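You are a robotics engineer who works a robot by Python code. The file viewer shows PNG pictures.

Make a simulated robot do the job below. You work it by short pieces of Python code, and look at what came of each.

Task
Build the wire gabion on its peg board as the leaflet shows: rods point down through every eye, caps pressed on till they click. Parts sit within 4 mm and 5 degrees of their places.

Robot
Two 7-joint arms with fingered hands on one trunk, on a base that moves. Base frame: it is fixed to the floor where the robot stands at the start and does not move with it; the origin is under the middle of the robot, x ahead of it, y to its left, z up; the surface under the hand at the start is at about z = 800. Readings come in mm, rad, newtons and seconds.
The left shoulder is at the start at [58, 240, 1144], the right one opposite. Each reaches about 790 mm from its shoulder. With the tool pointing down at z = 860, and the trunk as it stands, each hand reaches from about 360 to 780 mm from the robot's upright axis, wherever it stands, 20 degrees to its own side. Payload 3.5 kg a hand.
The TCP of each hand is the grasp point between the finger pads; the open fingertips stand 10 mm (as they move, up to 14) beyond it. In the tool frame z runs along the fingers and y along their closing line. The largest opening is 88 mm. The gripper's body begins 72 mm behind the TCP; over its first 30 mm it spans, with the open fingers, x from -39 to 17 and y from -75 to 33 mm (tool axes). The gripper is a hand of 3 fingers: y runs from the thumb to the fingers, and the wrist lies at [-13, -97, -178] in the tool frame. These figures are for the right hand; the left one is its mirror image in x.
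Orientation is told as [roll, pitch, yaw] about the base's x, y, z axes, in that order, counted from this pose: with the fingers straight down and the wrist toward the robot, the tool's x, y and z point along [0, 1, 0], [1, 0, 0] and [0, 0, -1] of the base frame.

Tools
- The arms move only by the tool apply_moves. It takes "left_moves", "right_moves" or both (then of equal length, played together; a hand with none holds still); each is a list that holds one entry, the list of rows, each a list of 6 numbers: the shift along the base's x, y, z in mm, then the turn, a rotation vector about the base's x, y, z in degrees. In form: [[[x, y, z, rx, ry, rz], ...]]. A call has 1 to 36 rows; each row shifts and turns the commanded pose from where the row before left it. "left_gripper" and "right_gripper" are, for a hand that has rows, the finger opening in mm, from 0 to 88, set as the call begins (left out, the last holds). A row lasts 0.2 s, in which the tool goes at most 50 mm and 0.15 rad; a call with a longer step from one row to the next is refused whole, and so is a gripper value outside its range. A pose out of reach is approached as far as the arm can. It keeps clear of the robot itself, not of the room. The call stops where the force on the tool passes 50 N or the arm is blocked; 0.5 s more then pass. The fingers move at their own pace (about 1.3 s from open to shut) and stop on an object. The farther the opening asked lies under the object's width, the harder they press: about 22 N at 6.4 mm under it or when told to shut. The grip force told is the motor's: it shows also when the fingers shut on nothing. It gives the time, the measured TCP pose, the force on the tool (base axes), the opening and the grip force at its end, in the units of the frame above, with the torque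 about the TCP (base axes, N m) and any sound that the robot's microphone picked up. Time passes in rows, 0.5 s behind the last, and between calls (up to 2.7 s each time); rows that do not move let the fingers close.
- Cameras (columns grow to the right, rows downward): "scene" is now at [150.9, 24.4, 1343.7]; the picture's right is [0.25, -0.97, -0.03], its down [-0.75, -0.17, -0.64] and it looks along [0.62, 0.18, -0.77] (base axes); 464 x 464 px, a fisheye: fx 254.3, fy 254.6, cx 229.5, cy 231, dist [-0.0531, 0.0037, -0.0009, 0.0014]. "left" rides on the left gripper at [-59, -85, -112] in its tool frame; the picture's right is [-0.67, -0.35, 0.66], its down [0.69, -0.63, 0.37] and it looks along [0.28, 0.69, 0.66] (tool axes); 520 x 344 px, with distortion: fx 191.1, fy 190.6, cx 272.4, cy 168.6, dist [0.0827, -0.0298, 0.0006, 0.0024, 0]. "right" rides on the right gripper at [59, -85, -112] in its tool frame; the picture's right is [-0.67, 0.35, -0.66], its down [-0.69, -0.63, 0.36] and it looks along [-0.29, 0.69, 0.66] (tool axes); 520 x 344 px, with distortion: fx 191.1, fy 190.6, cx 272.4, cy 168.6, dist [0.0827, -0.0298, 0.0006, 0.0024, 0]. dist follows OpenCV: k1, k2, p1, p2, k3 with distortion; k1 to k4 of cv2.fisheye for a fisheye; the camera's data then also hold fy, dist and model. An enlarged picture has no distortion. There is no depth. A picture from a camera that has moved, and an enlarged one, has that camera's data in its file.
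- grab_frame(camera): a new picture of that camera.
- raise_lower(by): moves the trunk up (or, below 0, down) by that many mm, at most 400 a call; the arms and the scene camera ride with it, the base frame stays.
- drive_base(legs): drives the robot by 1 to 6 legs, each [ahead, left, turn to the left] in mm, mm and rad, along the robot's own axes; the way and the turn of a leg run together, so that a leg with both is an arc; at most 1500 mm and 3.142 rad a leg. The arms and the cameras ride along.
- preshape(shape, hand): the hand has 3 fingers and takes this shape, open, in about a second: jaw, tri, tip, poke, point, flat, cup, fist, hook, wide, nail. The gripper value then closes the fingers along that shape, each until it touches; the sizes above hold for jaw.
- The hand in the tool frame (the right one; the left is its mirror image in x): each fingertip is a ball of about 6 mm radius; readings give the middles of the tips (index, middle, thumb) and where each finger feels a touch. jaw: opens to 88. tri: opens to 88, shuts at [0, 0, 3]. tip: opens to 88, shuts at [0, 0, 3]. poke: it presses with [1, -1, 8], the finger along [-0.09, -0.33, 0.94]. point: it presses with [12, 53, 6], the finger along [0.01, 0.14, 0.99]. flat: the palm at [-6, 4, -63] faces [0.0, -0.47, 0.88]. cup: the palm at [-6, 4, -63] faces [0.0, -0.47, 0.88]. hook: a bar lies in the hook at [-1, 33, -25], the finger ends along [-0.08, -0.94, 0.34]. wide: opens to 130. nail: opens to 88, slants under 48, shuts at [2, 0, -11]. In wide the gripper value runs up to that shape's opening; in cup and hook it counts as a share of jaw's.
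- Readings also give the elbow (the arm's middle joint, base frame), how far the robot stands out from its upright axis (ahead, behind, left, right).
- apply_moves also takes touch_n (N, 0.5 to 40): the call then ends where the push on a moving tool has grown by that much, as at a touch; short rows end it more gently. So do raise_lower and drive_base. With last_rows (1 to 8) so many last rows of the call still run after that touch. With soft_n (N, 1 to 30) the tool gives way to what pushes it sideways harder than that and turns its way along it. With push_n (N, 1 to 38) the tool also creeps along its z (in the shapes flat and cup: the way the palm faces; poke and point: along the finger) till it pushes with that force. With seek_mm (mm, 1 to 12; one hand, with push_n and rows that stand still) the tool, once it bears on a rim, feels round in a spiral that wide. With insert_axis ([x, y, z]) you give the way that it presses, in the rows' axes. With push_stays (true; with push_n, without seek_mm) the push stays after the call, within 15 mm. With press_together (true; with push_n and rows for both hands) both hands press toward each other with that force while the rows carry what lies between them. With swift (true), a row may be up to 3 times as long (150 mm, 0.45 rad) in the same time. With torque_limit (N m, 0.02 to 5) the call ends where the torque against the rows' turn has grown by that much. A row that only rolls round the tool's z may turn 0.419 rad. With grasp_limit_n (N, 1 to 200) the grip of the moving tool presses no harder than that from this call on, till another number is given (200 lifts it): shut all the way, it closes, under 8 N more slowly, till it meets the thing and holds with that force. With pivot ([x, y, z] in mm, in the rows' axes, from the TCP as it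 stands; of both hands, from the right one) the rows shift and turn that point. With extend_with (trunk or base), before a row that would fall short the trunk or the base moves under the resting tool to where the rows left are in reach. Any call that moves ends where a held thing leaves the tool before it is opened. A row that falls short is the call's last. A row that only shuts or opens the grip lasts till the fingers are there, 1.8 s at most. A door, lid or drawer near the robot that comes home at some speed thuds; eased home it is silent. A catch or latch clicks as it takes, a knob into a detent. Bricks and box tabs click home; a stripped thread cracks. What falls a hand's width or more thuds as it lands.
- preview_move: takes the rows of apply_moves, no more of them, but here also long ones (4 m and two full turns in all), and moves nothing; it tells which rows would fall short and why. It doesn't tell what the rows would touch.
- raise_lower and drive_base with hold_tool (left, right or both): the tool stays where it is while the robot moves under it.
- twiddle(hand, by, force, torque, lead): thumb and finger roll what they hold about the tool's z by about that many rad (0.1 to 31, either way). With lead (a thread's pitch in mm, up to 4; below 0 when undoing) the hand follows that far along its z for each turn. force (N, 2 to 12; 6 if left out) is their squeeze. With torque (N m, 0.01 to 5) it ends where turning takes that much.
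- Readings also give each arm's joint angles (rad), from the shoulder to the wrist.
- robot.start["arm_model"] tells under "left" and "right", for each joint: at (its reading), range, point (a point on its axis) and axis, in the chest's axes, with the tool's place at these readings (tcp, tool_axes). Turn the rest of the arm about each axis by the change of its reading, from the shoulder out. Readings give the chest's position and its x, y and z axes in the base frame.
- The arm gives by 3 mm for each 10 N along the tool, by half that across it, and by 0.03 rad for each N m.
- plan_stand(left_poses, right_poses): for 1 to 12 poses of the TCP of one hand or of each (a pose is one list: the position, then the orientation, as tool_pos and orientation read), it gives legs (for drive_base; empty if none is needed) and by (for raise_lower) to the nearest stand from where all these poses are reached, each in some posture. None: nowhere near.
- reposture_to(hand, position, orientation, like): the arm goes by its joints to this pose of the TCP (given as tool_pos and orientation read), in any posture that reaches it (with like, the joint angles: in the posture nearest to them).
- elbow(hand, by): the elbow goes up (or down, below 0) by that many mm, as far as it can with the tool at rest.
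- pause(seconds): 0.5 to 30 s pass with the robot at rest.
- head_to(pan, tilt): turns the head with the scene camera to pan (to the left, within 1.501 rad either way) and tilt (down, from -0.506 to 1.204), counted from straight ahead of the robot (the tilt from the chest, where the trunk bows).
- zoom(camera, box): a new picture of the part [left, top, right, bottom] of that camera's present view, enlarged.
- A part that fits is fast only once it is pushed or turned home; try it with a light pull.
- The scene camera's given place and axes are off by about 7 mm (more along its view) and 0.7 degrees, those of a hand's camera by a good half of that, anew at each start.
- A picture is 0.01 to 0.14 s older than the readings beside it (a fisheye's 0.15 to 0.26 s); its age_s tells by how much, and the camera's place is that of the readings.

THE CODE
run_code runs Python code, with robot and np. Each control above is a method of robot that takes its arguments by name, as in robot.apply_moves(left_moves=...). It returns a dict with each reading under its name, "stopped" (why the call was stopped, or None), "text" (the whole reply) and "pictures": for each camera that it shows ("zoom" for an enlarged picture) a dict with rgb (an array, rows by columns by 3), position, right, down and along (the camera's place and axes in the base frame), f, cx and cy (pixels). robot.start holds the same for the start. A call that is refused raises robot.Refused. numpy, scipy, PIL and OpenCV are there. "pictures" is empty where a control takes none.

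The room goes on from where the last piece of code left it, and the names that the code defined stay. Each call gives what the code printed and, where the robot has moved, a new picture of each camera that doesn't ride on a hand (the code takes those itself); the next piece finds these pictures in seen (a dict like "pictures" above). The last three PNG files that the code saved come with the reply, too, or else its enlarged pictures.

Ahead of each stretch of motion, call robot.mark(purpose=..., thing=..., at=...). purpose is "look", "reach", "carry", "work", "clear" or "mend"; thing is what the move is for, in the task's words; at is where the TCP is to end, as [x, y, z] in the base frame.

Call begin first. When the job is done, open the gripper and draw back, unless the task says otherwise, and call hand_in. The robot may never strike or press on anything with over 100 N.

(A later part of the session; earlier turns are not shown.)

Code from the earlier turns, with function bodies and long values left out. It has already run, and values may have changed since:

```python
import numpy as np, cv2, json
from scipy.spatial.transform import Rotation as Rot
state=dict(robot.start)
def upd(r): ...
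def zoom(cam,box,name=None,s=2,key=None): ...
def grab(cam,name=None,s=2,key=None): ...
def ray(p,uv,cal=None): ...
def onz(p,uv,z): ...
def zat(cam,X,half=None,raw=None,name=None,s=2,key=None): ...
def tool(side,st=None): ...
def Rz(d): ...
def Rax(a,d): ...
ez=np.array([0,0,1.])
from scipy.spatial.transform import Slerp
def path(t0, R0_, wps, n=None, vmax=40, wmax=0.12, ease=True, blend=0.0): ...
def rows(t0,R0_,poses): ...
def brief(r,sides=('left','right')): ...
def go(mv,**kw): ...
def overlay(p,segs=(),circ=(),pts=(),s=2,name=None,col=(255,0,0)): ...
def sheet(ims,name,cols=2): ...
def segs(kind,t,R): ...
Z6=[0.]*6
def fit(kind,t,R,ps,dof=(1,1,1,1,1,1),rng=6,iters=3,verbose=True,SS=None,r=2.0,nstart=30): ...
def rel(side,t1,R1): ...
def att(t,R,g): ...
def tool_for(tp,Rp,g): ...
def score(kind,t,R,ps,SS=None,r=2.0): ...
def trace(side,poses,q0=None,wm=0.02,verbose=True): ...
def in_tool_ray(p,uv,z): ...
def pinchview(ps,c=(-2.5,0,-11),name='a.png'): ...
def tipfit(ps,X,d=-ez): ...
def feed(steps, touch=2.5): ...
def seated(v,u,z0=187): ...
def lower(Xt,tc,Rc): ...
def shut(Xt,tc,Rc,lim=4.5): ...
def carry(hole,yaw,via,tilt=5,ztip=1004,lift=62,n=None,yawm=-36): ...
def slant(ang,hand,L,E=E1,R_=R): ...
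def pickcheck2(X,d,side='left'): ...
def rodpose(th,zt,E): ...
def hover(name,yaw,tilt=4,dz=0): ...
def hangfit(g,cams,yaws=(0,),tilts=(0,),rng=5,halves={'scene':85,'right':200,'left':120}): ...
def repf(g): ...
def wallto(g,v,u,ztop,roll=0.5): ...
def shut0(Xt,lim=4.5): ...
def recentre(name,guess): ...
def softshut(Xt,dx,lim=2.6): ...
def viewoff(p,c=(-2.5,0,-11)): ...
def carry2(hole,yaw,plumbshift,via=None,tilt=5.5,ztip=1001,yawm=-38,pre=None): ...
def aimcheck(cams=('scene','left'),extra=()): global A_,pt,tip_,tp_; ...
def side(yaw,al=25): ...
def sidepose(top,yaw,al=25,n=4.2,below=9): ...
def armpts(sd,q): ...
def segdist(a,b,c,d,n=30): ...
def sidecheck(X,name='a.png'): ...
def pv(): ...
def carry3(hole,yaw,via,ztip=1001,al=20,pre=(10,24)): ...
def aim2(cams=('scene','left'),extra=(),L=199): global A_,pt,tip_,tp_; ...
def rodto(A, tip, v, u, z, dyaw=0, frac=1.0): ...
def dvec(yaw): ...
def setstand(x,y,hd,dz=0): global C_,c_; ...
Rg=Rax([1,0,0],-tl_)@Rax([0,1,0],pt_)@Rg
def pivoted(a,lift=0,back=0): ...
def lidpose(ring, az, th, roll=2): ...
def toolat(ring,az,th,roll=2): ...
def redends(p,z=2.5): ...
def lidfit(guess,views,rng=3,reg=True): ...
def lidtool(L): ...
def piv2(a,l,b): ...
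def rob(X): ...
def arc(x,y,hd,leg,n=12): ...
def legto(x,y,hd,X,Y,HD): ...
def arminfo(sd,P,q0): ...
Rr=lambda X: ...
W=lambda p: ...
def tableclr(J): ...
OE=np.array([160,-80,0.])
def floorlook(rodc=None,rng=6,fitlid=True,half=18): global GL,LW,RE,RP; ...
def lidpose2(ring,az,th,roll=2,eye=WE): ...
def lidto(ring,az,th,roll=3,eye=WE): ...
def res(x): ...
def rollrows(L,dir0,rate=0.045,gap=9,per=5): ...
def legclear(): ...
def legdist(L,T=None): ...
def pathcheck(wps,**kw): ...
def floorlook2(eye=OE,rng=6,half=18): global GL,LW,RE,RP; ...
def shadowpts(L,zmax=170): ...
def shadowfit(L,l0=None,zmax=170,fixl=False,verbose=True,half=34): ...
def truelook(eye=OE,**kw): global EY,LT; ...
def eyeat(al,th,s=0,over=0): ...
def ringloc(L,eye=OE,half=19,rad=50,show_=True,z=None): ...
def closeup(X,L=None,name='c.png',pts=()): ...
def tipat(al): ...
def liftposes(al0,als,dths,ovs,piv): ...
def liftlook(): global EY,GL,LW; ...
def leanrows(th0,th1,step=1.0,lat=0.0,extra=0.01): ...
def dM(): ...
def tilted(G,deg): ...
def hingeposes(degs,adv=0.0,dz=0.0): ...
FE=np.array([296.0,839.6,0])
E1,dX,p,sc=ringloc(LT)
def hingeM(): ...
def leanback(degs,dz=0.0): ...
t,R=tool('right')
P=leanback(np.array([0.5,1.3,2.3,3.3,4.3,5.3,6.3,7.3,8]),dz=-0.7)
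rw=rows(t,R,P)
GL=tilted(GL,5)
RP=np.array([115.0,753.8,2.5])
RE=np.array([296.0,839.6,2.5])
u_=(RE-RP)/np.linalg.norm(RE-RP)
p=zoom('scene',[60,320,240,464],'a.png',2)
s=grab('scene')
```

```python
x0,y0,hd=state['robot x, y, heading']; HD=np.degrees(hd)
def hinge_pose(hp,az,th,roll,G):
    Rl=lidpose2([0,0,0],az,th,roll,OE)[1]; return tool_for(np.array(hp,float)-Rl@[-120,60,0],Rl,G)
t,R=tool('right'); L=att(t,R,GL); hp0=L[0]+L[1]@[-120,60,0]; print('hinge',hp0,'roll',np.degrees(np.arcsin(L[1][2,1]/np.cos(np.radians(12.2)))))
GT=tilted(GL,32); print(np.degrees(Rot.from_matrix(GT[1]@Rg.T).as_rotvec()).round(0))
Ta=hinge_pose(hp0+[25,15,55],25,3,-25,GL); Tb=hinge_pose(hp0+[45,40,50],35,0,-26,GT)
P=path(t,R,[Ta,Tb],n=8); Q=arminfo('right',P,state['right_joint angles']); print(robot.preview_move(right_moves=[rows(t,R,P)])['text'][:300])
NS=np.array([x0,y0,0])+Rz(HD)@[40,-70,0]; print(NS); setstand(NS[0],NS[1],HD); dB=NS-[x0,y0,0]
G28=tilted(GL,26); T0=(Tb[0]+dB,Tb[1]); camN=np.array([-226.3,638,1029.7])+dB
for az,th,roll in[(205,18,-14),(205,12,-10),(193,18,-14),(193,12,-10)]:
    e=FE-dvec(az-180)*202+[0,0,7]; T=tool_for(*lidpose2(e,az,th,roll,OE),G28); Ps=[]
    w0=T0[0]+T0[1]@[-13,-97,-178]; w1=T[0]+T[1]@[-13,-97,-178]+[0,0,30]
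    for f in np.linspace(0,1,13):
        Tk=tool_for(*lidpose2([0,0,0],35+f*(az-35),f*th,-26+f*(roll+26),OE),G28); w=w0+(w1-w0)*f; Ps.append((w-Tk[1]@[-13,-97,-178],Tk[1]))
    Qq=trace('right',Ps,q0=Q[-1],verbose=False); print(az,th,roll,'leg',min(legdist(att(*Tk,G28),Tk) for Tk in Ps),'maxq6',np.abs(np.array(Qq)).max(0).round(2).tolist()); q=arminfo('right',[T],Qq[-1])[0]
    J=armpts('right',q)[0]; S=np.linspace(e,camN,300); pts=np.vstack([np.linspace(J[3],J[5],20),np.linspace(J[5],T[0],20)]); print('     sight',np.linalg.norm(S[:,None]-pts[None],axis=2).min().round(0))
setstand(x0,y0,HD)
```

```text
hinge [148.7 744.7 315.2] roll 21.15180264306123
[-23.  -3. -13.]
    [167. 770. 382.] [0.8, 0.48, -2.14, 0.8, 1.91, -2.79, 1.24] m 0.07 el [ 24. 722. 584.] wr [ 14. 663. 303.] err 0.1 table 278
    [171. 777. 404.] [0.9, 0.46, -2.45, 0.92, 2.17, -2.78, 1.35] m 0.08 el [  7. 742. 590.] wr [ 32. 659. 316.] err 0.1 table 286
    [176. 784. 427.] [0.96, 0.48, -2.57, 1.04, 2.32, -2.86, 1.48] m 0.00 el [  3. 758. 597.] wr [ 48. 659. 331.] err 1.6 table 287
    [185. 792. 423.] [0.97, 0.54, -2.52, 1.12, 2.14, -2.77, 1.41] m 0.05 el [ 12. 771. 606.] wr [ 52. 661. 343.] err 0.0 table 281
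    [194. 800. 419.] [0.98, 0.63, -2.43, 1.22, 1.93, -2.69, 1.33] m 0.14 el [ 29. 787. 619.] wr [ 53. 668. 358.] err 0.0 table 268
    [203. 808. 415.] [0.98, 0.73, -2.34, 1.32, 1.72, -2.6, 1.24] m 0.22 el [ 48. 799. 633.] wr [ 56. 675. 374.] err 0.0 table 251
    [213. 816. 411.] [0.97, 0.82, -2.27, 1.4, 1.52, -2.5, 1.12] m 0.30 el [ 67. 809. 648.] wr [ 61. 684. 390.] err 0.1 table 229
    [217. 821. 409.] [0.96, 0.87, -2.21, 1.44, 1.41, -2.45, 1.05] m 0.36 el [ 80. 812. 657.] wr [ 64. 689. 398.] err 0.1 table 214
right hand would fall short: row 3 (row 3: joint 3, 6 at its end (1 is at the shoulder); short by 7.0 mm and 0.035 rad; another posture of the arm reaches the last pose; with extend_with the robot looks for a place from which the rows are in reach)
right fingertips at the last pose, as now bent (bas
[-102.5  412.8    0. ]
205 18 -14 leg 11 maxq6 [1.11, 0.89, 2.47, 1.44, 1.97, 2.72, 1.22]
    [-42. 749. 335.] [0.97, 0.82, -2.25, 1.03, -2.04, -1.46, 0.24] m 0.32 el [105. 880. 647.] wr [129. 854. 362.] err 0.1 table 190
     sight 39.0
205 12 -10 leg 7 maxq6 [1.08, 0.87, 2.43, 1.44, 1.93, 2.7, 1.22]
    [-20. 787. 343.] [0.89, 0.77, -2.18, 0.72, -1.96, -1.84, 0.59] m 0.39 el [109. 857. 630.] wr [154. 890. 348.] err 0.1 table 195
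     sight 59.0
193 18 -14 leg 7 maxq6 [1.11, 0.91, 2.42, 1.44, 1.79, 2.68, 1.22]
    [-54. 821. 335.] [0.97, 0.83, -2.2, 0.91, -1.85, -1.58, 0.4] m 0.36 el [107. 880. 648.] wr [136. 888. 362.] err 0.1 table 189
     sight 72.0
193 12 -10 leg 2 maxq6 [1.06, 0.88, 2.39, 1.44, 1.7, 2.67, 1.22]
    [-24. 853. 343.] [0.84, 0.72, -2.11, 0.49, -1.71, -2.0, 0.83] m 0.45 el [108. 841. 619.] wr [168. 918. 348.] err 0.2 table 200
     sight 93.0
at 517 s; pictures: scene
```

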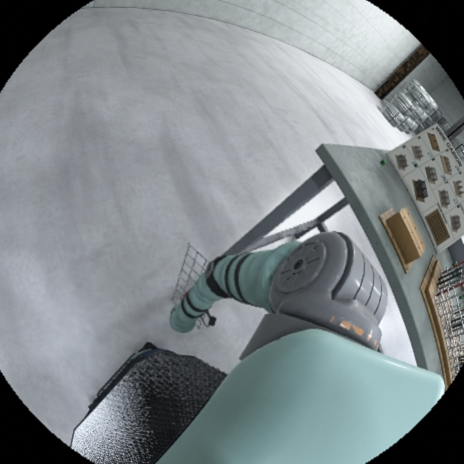

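```python
t,R=tool('right'); Tb=hinge_pose(hp0+[20,45,55],38,0,-26,GT); sl=Slerp([0,1],Rot.from_matrix([R,Tb[1]])); HPt=GL[0]+GL[1]@[-120,60,0]
def hp_(d,f): Rk=sl(f).as_matrix(); return (hp0+d-Rk@HPt,Rk)
P1=[hp_(np.array([20,45,55])*g,f) for g,f in[(0.1,0.1),(0.35,0.27),(0.65,0.42),(0.9,0.52),(1,0.56)]]
P2=[hp_(np.array([20,45,55]),f) for f in(0.58,0.62,0.7,0.8,0.9,0.97,1)]
for T in P1: L=att(*T,GL); print((L[0]+L[1]@OE).round(0),legdist(L,T),end='; ')
arminfo('right',P1+P2[-1:],state['right_joint angles']); txt=robot.preview_move(right_moves=[rows(t,R,P1+P2)])['text']; print(txt[:300])
if txt.startswith('every row'):
    robot.mark(purpose='mend',thing='lid',at=[float(v) for v in P2[-1][0]])
    r=go({'right_moves':[rows(t,R,P1)]})
    grab('right','b.png',2); grab('left','c.png',2)
```

```text
[ 73. 753.  18.] 134; [ 66. 749.  35.] 124; [ 63. 750.  55.] 113; [ 62. 753.  71.] 104; [ 62. 754.  78.] 100;     [168. 773. 375.] [0.78, 0.52, -2.04, 0.86, 1.79, -2.76, 1.19] m 0.10 el [ 32. 729. 587.] wr [  8. 667. 307.] err 0.1 table 274
    [174. 787. 387.] [0.88, 0.59, -2.18, 1.05, 1.83, -2.69, 1.23] m 0.17 el [ 32. 762. 603.] wr [ 16. 674. 330.] err 0.1 table 271
    [181. 802. 402.] [0.96, 0.67, -2.26, 1.21, 1.81, -2.65, 1.24] m 0.21 el [ 35. 789. 621.] wr [ 24. 683. 354.] err 0.0 table 264
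    [186. 815. 415.] [1.01, 0.73, -2.29, 1.32, 1.77, -2.63, 1.24] m 0.24 el [ 40. 807. 636.] wr [ 31. 692. 373.] err 0.0 table 256
    [189. 820. 420.] [1.03, 0.76, -2.3, 1.36, 1.76, -2.62, 1.24] m 0.25 el [ 42. 814. 642.] wr [ 34. 695. 380.] err 0.0 table 252
    [190. 827. 414.] [1.02, 0.84, -2.28, 1.49, 1.51, -2.54, 1.14] m 0.29 el [ 61. 822. 656.] wr [ 44. 687. 403.] err 0.0 table 231
every row is in reach
right fingertips at the last pose, as now bent (base frame): [[195.0, 824.0, 419.0], [181.0, 829.0, 420.0], [191.0, 827.0, 415.0]]
stopped: None clock 518.7
right [188.0, 820.0, 419.4] [160.31, 48.82, 24.92] F [0.1, 0.4, -2.6] M [0.11, -0.14, -0.03] w 0.1 g 21.9 q [0.997, 0.785, -2.232, 1.365, 1.758, -2.691, 1.264] elb [52.3, 808.2, 641.8]
  > right_touch: [[6.9, 15.8, -61.0], [-9.7, 20.6, -60.2], [3.0, -7.1, -22.1]]
  > right joints allow a turn about the tool's z of: [0.524, -1.222]
at 519 s; pictures: scene, b.png, c.png
```

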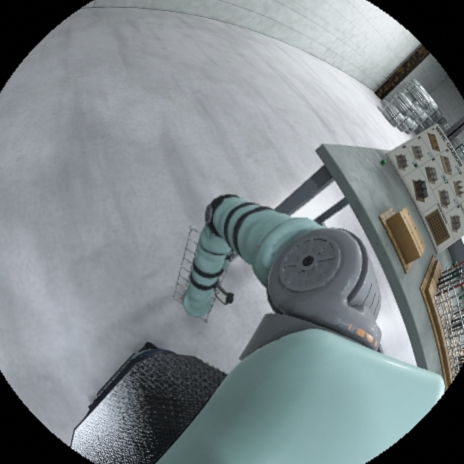

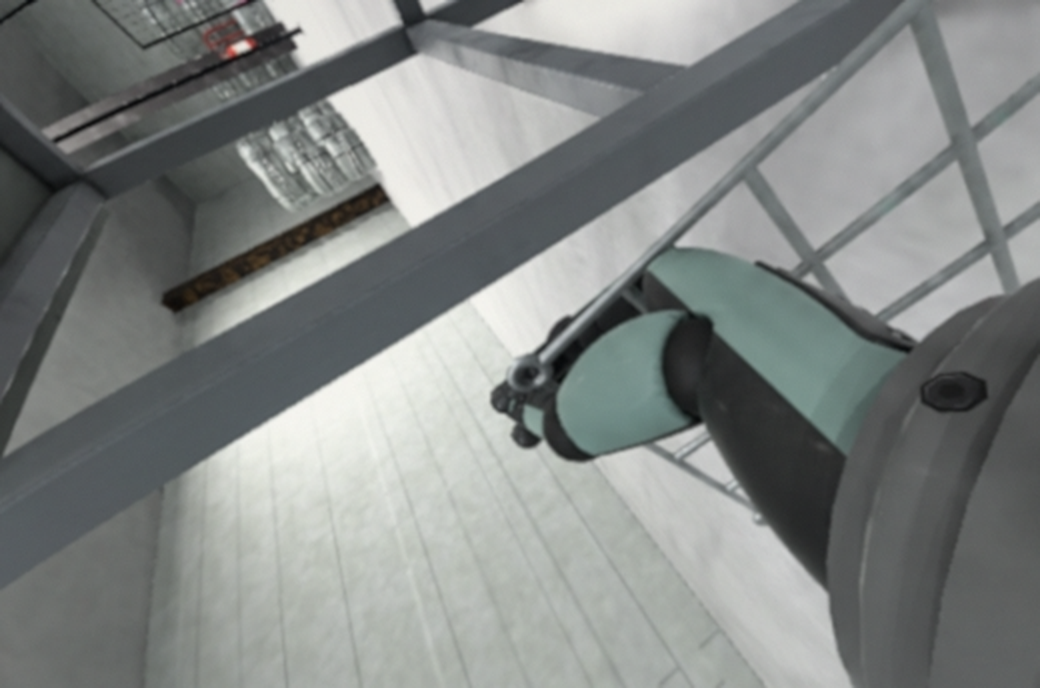

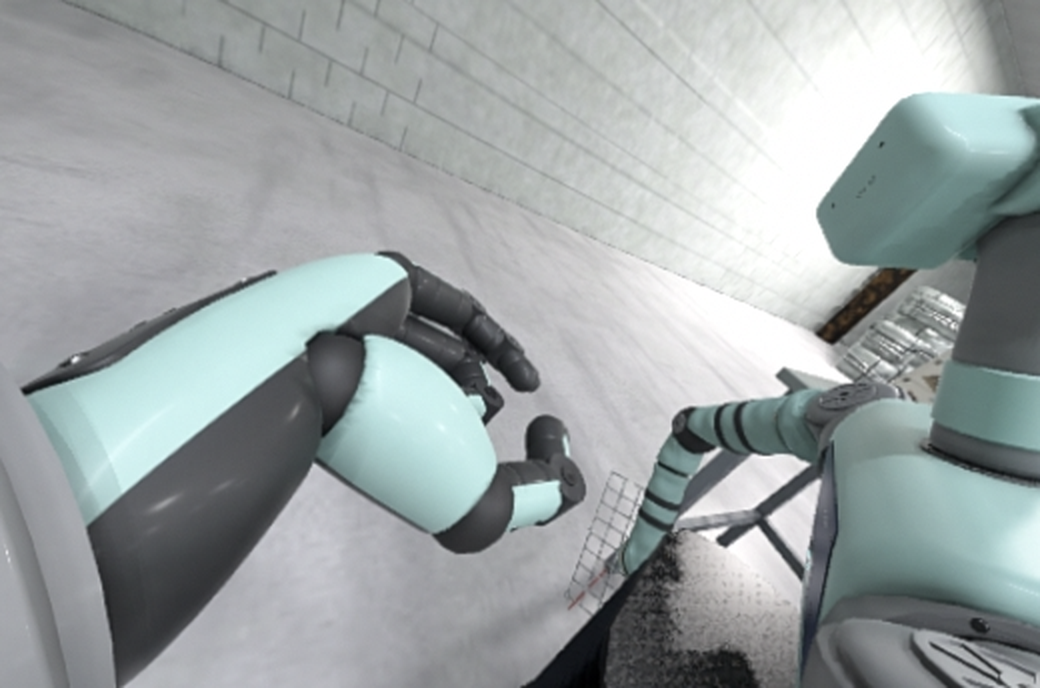

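```python
t,R=tool('right'); r=go({'right_moves':[rows(*P1[-1],P2)+[Z6]*3]},right_gripper=16)
def airlook(guess=None,rng=10):
    global GL,LW,EY
    t,R=tool('right'); Lg=att(t,R,GL if guess is None else guess)
    ps=[zat('scene',Lg[0]+Lg[1]@[40,0,0],half=50),zat('left',Lg[0]+Lg[1]@[20,0,0],half=60),zoom('right',[250,0,460,140]),zoom('right',[200,60,440,300])]; ps=[p for p in ps if p is not None]
    LW=fit('flat',*Lg,ps,rng=rng,verbose=False); GL=rel('right',*LW); EY=LW[0]+LW[1]@OE
    nrm=np.cross(LW[1][:,0],LW[1][:,1]); nrm*=np.sign(nrm@R[:,2])
    print('eye',EY,'pred',Lg[0]+Lg[1]@OE,'az %.1f th %.1f'%(np.degrees(np.arctan2(nrm[1],nrm[0]))%360,-np.degrees(np.arcsin(nrm[2]))),'roll %.1f'%-np.degrees(np.arctan2(LW[1][2,1],-LW[1][2,0])),'grip rot',np.degrees(Rot.from_matrix(GL[1]@Rg.T).as_rotvec()).round(1),'score %.2f'%score('flat',*LW,ps))
    for x in(-160,-120): print(x,[ (GL[0]+GL[1]@[x,y,0]).round(1).tolist() for y in(40,80)])
    sheet([overlay(p,segs('flat',*LW),s=1.3) for p in ps],'a.png')
airlook(GT,rng=14)
```

```text
stopped: None clock 521.9
right [191.9, 826.1, 415.1] [156.3, 56.49, 26.53] F [0.1, -0.9, 0.2] M [0.02, -0.09, 0.01] w 16.4 g 3.3 q [0.993, 0.866, -2.22, 1.497, 1.496, -2.588, 1.152] elb [72.3, 816.1, 657.6]
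  > left_mean force: [0.14, 0.08, -0.08]
  > right_mean force: [0.16, 0.18, 0.02]
  > right_touch: [[8.1, 20.2, -58.1], [-9.9, 22.0, -57.9], [4.1, -20.6, -34.8]]
  > right joints allow a turn about the tool's z of: [0.524, -1.396]
eye [145.9 811.7  54. ] pred [168.  793.2  57.8] az 42.8 th 1.3 roll -20.9 grip rot [-22.   -5.4  -6.4] score 0.18
-160 [[-28.6, -6.4, -36.4], [11.0, -12.3, -35.4]]
-120 [[-23.1, 26.6, -58.4], [16.5, 20.6, -57.4]]
at 522 s; pictures: scene, a.png
```

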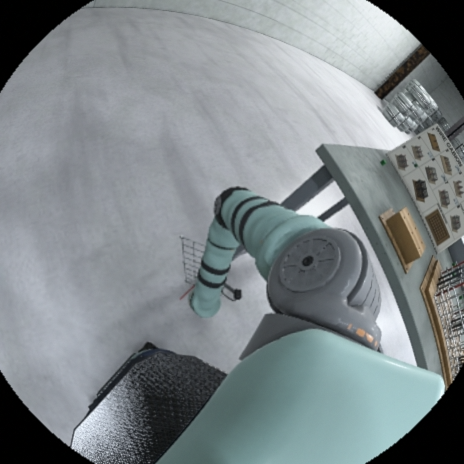

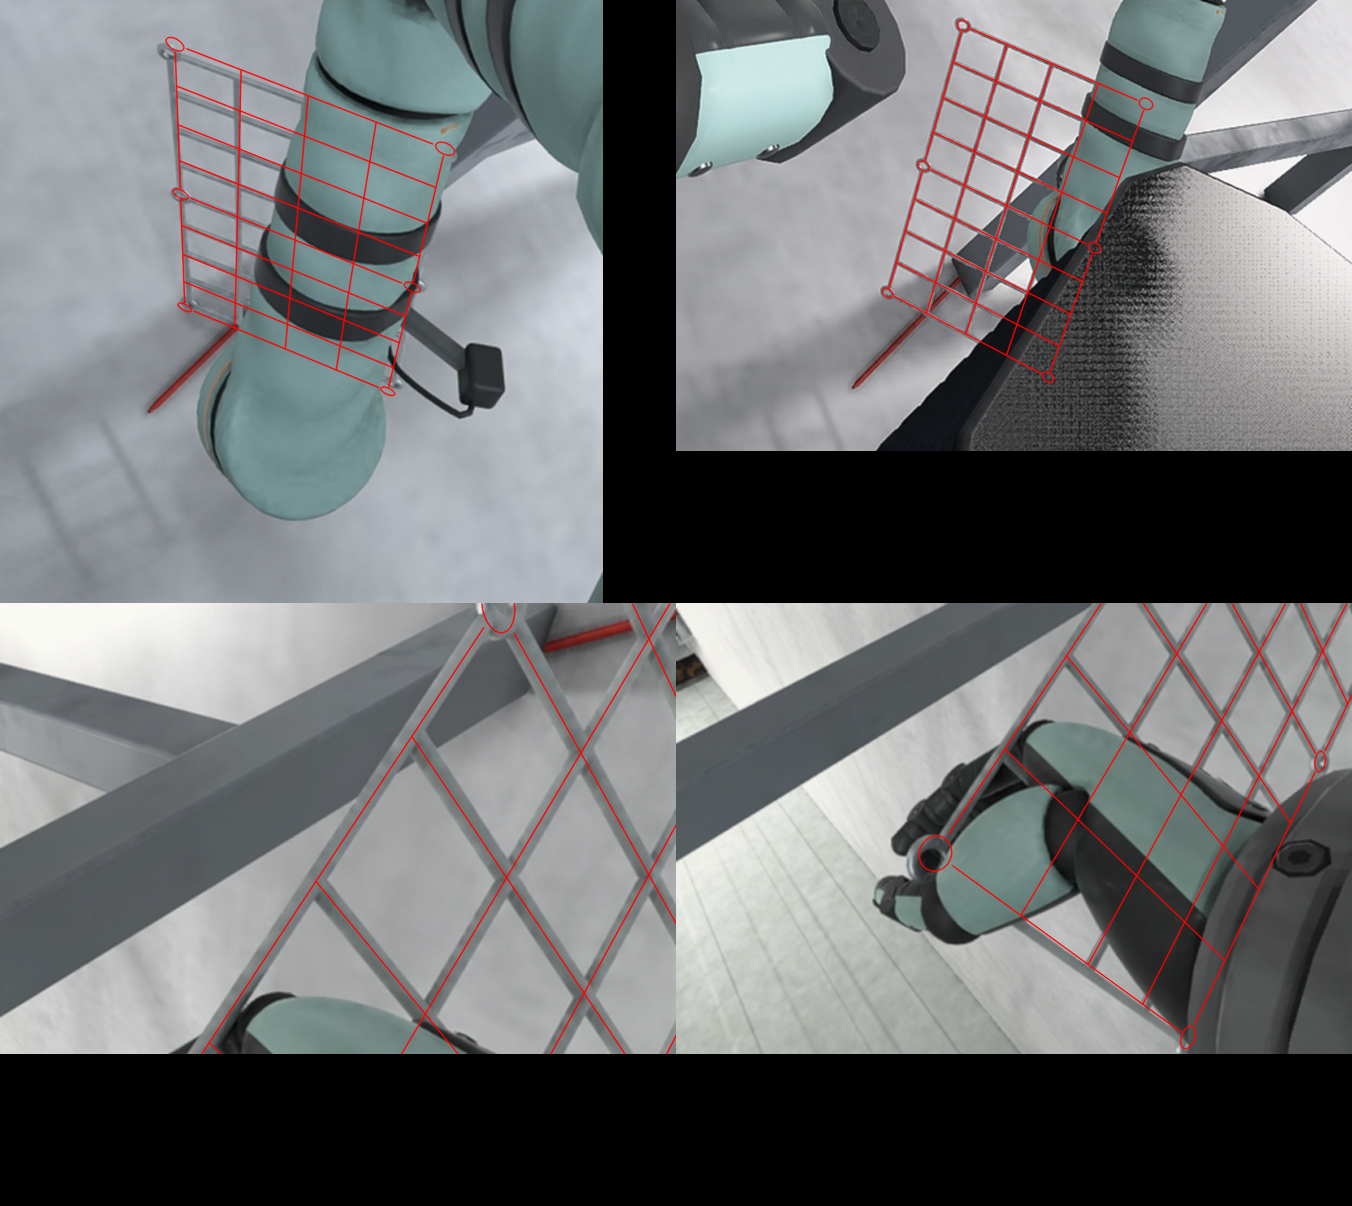

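```python
r=go({'right_moves':[[Z6]*5]},right_gripper=0); airlook(rng=12); zoom('right',[230,110,400,222],'b.png')
```

```text
stopped: None clock 523.6
right [191.9, 826.2, 415.0] [156.25, 56.38, 26.47] F [-0.9, 1.0, 0.0] M [0.02, -0.13, 0.01] w 8.8 g 15.6 q [0.993, 0.864, -2.22, 1.497, 1.496, -2.588, 1.154] elb [72.6, 816.4, 657.0]
  > left_mean force: [0.01, 0.0, 0.12]
  > right_mean force: [-0.08, 0.09, -0.06]
  > right_touch: [[7.4, 18.2, -58.4], [-10.8, 22.0, -57.4], [2.6, -18.3, -36.1]]
  > right joints allow a turn about the tool's z of: [0.524, -1.396]
eye [129.  809.5  56.1] pred [146.6 811.9  53.8] az 41.8 th 3.8 roll -19.1 grip rot [-24.6  -4.3  -4.5] score 0.19
-160 [[-26.9, -7.0, -35.3], [12.8, -11.9, -35.0]]
-120 [[-22.8, 25.0, -58.9], [16.9, 20.1, -58.7]]
at 524 s; pictures: scene, a.png, b.png
```

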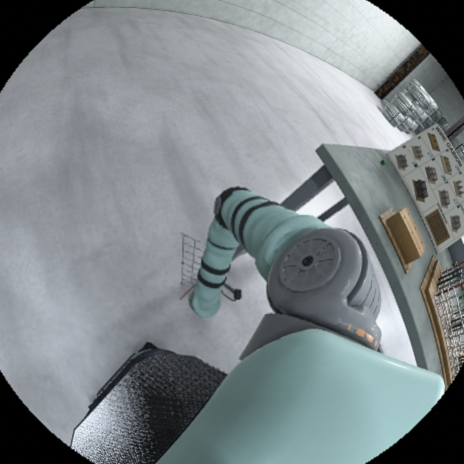

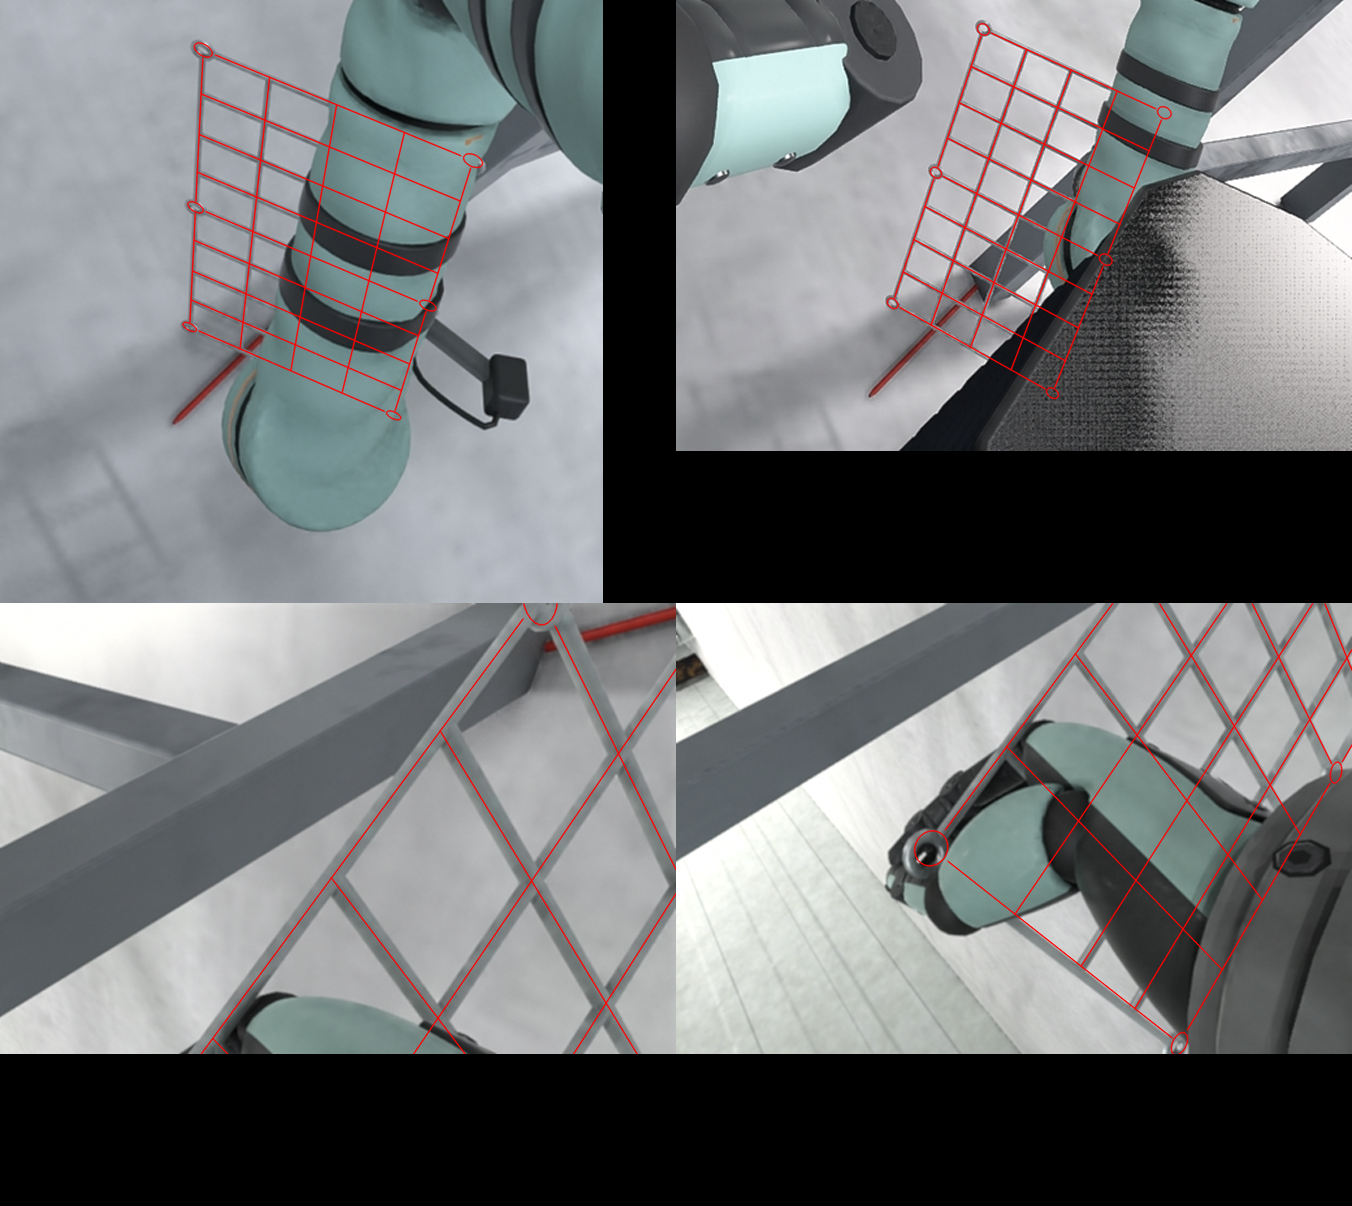

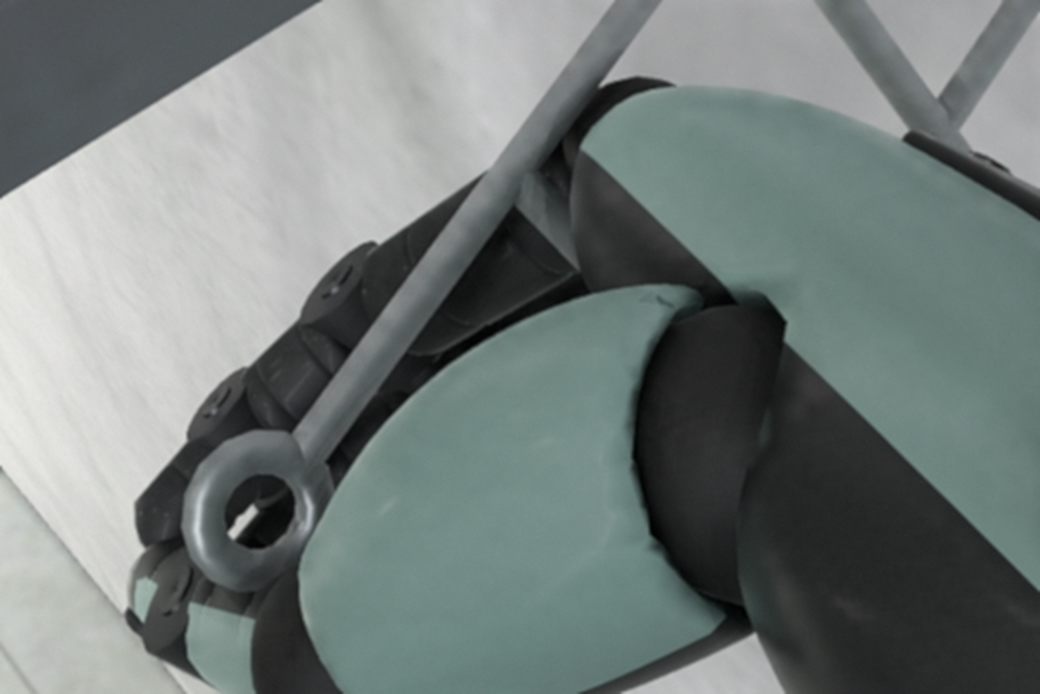

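```python
t,R=tool('right'); dB=Rz(HD)@[90,-70,0]; L=att(t+dB,R,GL); print('after the step: leg',legdist(L,(t+dB,R)),[legdist(att(t+dB*f,R,GL),(t+dB*f,R)) for f in(0,.5)])
robot.mark(purpose='mend',thing='rod on the floor',at=[float(v) for v in t+dB])
r=upd(robot.drive_base(legs=[[90,-70,0]])); brief(r,['right']); state['stand']+=1
x0,y0,hd=state['robot x, y, heading']; HD=np.degrees(hd); setstand(x0,y0,HD); print(x0,y0,hd)
airlook(rng=6)
```

```text
after the step: leg 52 [97, 82]
stopped: None clock 525.2
right [207.2, 938.4, 414.6] [155.56, 56.72, 25.9] F [0.0, -0.1, -2.8] M [0.13, -0.13, -0.02] w 5.9 g 22.1 q [0.995, 0.869, -2.22, 1.504, 1.489, -2.581, 1.143] elb [89.9, 927.7, 661.9]
  > right_touch: [[8.8, 19.1, -58.5], [-9.0, 21.6, -59.0], [1.6, -18.3, -35.7]]
-123.3 453.4 2.088
eye [143.6 918.6  55.9] pred [143.4 918.7  56. ] az 39.4 th 4.4 roll -19.6 grip rot [-25.4  -2.3  -5.4] score 0.18
-160 [[-27.2, -6.5, -34.5], [12.4, -12.3, -35.5]]
-120 [[-23.1, 25.1, -58.7], [16.5, 19.3, -59.7]]
at 525 s; pictures: scene, a.png
```

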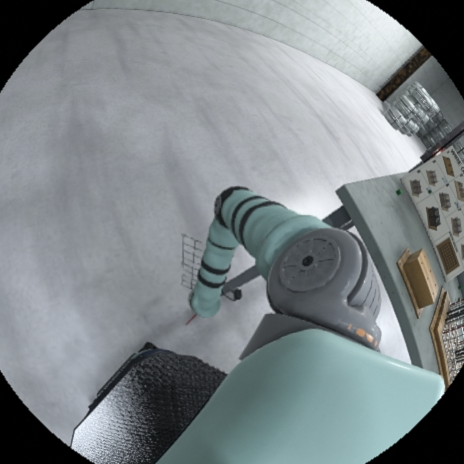

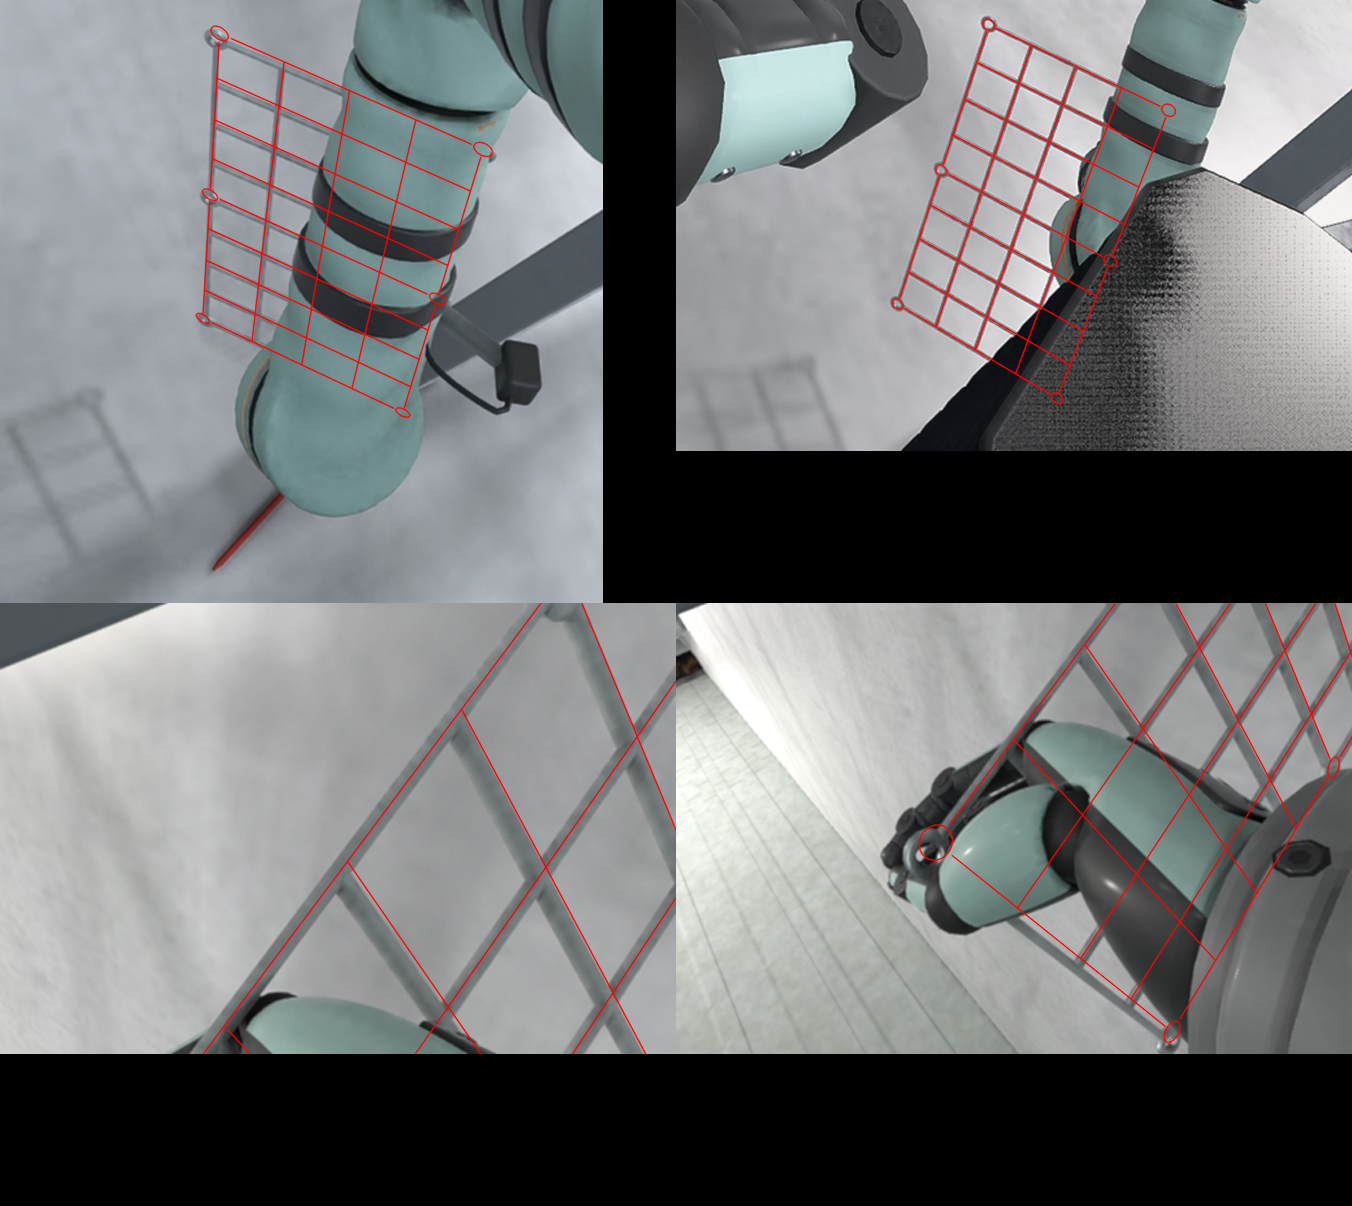

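```python
t,R=tool('right'); WR=np.array([-13,-97,-178.]); w0=t+R@WR
Tf=lidto(RP-14*u_+[0,0,32],196,15,-12,OE); w1=Tf[0]+Tf[1]@WR; print(w0,w1)
L0=att(t,R,GL); Rl0=lidpose2([0,0,0],39.4,4.4,-19.6,OE)[1]; Rerr=L0[1]@Rl0.T; print(np.degrees(Rot.from_matrix(Rerr).as_rotvec()))
N=26; ss=np.cumsum(np.r_[0.3,0.7,np.ones(N-4),0.7,0.3]); ss/=ss[-1]; P=[]
for f in ss:
    g=f**1.6; Rl=Rot.from_rotvec(Rot.from_matrix(Rerr).as_rotvec()*(1-f)).as_matrix()@lidpose2([0,0,0],39.4+f*(196-39.4),4.4+g*10.6,-19.6+f*7.6,OE)[1]
    Rk=Rl@GL[1].T; w=w0+(w1-w0)*[g,f,f**3]; P.append((w-Rk@WR,Rk))
for T in P[::2]+P[-1:]:
    L=att(*T,GL); X=rob(np.vstack(segs('flat',*L))); i=np.argmin(np.maximum(X[:,0]-230,-X[:,1]-230)); print('leg',legdist(L,T),'low %.0f'%X[:,2].min(),'nearest base',X[i].round(0),'tcp',rob(T[0]).round(0))
Q=arminfo('right',P[1::4]+P[-1:],state['right_joint angles']); rw=rows(t,R,P); print(np.abs(np.array(rw)).max(0)); print(robot.preview_move(right_moves=[rw])['text'][:400])
```

```text
[ 60.4 798.4 403.8] [152.2 849.7 394.4]
[ 0. -0. -0.]
leg 58 low 51 nearest base [ 283. -459.   54.] tcp [ 265. -526.  415.]
leg 60 low 50 nearest base [ 416. -425.  357.] tcp [ 304. -515.  414.]
leg 79 low 50 nearest base [ 393. -399.  244.] tcp [ 344. -495.  413.]
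leg 115 low 49 nearest base [ 375. -379.  144.] tcp [ 377. -468.  411.]
leg 153 low 48 nearest base [ 359. -360.   53.] tcp [ 401. -435.  408.]
leg 187 low 46 nearest base [ 351. -341.   49.] tcp [ 416. -400.  405.]
leg 215 low 45 nearest base [ 337. -313.   45.] tcp [ 419. -363.  402.]
leg 238 low 43 nearest base [ 313. -289.   44.] tcp [ 412. -327.  398.]
leg 254 low 41 nearest base [ 282. -277.   45.] tcp [ 395. -294.  393.]
leg 262 low 38 nearest base [ 246. -228.  195.] tcp [ 368. -267.  388.]
leg 261 low 35 nearest base [ 194. -190.  344.] tcp [ 332. -248.  383.]
leg 247 low 32 nearest base [ 143. -212.  344.] tcp [ 290. -237.  376.]
leg 217 low 30 nearest base [ 102. -240.  341.] tcp [ 252. -237.  370.]
leg 211 low 29 nearest base [  95. -245.  341.] tcp [ 245. -237.  369.]
    [191. 956. 414.] [1.01, 0.86, -2.23, 1.5, 1.43, -2.64, 1.13] m 0.22 el [ 87. 931. 658.] wr [ 61. 801. 404.] err 0.0 table 202
    [ 117. 1006.  412.] [1.05, 0.85, -2.31, 1.48, 1.05, -2.7, 1.0] m 0.16 el [ 78. 937. 661.] wr [ 68. 809. 404.] err 0.0 table 208
    [  37. 1016.  407.] [1.11, 0.8, -2.45, 1.45, 0.61, -2.62, 0.81] m 0.11 el [ 60. 944. 661.] wr [ 80. 818. 403.] err 0.0 table 222
    [-30. 986. 400.] [1.14, 0.77, -2.57, 1.42, 0.1, -2.45, 0.57] m 0.00 el [ 50. 946. 660.] wr [ 95. 826. 402.] err 0.0 table 230
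    [-69. 924. 391.] [1.12, 0.79, -2.57, 1.37, -0.55, -2.15, 0.24] m 0.00 el [ 61. 944. 661.] wr [113. 835. 400.] err 0.0 table 222
    [-68. 844. 379.] [1.09, 0.82, -2.57, 1.31, -1.13, -1.86, 0.04] m 0.00 el [ 72. 940. 661.] wr [134. 843. 397.] err 0.0 table 213
    [-38. 783. 369.] [1.04, 0.85, -2.52, 1.25, -1.57, -1.63, -0.05] m 0.05 el [ 87. 934. 661.] wr [152. 850. 394.] err 0.0 table 201
    [-38. 783. 369.] [0.98, 0.91, -2.37, 1.26, -1.73, -1.54, -0.04] m 0.19 el [107. 929. 667.] wr [152. 850. 394.] err 0.0 table 183
[20.1 20.7  3.4  0.6  0.7  6.5]
every row is in reach
right fingertips at the last pose, as now bent (base frame): [[-41.0, 790.0, 368.0], [-36.0, 775.0, 367.0], [-36.0, 783.0, 371.0]]
at 525 s; pictures: scene
```

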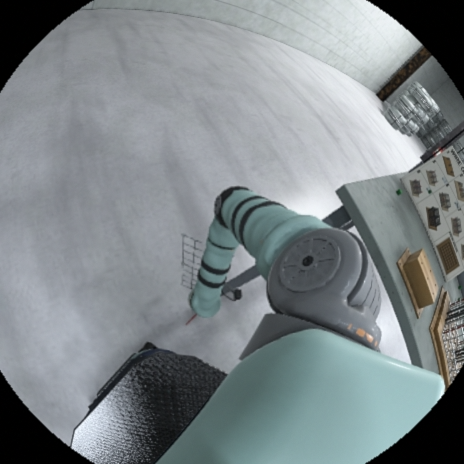

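```python
P=[]
for f in ss:
    g=f**1.6; Rl=lidpose2([0,0,0],39.4+f*(196-39.4),4.4+g*10.6,-19.6+f*7.6,OE)[1]
    Rk=Rl@GL[1].T; w=w0+(w1-w0)*[g,f,f**3]+np.array([38,0,0])*np.sin(np.pi*f**2.2); P.append((w-Rk@WR,Rk))
for T in P[12::2]+P[-1:]:
    L=att(*T,GL); X=rob(np.vstack(segs('flat',*L))); i=np.argmin(np.maximum(X[:,0]-230,-X[:,1]-230)); print('leg',legdist(L,T),'nearest base',X[i].round(0),'wrist',(T[0]+T[1]@WR).round(0))
robot.mark(purpose='mend',thing='rod on the floor',at=[float(v) for v in P[-1][0]])
rw=rows(t,R,P[:18]); txt=robot.preview_move(right_moves=[rows(t,R,P)])['text']; print(txt[:100])
if txt.startswith('every row'):
    r=go({'right_moves':[rw]}); grab('right','b.png',2)
```

```text
leg 196 nearest base [ 326. -327.   50.] wrist [115. 824. 403.]
leg 212 nearest base [ 305. -301.  110.] wrist [130. 828. 402.]
leg 221 nearest base [ 272. -261.  197.] wrist [145. 833. 401.]
leg 227 nearest base [ 228. -212.  347.] wrist [156. 837. 400.]
leg 229 nearest base [ 178. -218.  346.] wrist [162. 841. 398.]
leg 227 nearest base [ 133. -229.  344.] wrist [160. 845. 397.]
leg 214 nearest base [ 101. -242.  341.] wrist [154. 849. 395.]
leg 211 nearest base [  95. -245.  341.] wrist [152. 850. 394.]
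every row is in reach
right fingertips at the last pose, as now bent (base frame): [[-42.0, 790.0, 3
stopped: None clock 529.3
right [-32.5, 924.9, 390.8] [164.78, 63.43, 144.27] F [0.5, 0.4, -2.2] M [0.15, 0.09, -0.01] w 6.0 g 21.7 q [1.051, 0.836, -2.573, 1.311, -0.55, -2.234, 0.347] elb [81.6, 934.1, 662.8]
  > right_touch: [[7.0, 19.0, -59.3], [-9.7, 23.5, -58.6], [1.0, -18.0, -35.0]]
  > right joints allow a turn about the tool's z of: [1.222, -1.571]
at 529 s; pictures: scene, b.png
```

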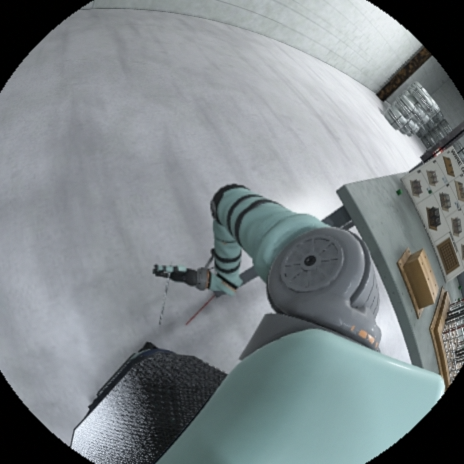

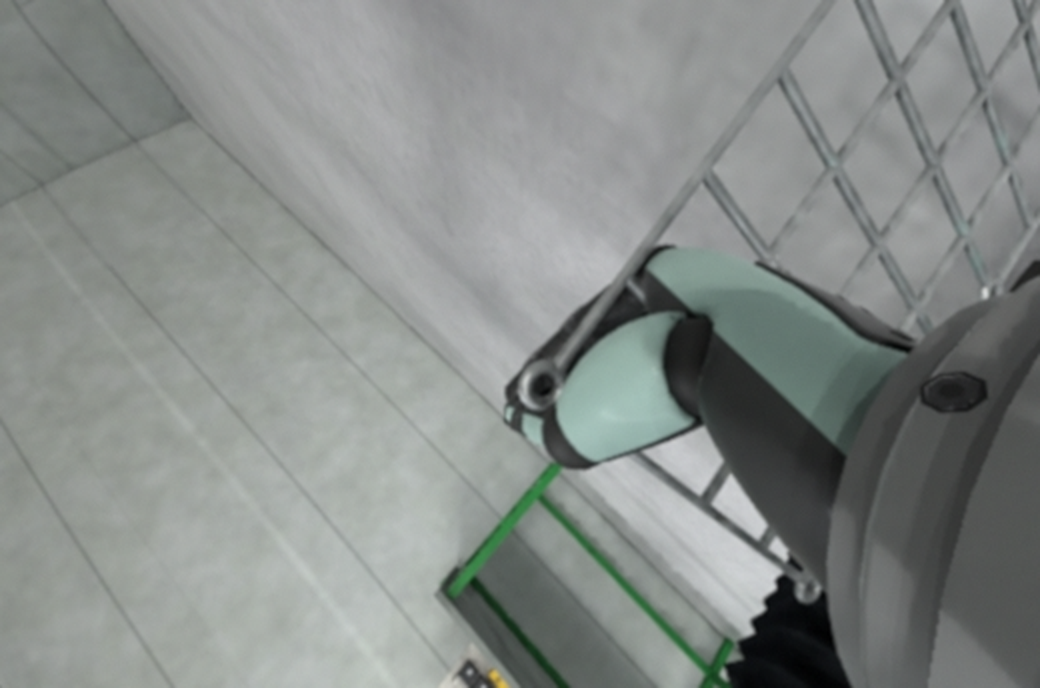

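```python
p=grab('right')
for uv in[(365,335),(378,305),(393,280),(516,133),(508,143)]:
    o,d=ray(p,np.array([uv],float)); d=d[0]; o_=rob(o); d_=d@Rz(HD); s=-(o_[:2]@d_[:2])/(d_[:2]@d_[:2]); print(uv,'closest to axis',(o_+s*d_).round(0),np.linalg.norm((o_+s*d_)[:2]).round(0),'floor hit',(o_-d_*o_[2]/d_[2]).round(0))
```

```text
(365, 335) closest to axis [243.  23. 374.] 244.0 floor hit [ -83. 3489.    0.]
(378, 305) closest to axis [246.  22. 321.] 247.0 floor hit [ 118. 1462.    0.]
(393, 280) closest to axis [243.  23. 266.] 244.0 floor hit [170. 801.   0.]
(516, 133) closest to axis [ 164.   42. -288.] 169.0 floor hit [ 213. -152.    0.]
(508, 143) closest to axis [ 171.   41. -237.] 176.0 floor hit [ 212. -131.    0.]
at 529 s; pictures: none, as the robot has not moved
```

```python
r=go({'right_moves':[rows(*P[17],P[18:21])]}); p=grab('right','b.png',2); print(rob(np.array([att(*tool('right'),GL)[0]+att(*tool('right'),GL)[1]@[-160,-80,0]])))
```

```text
stopped: None clock 530.9
right [-39.9, 864.1, 382.0] [166.56, 65.72, 165.13] F [-0.4, -0.4, -2.2] M [0.09, 0.16, -0.02] w 6.0 g 22.0 q [1.037, 0.843, -2.573, 1.271, -0.984, -2.011, 0.159] elb [83.3, 931.5, 659.9]
  > right_touch: [[7.0, 19.6, -58.0], [-9.6, 21.3, -59.4], [1.7, -18.5, -36.3]]
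  > right joints allow a turn about the tool's z of: [1.222, -1.571]
[[ 181.8 -220.2  345.4]]
at 531 s; pictures: scene, b.png
```

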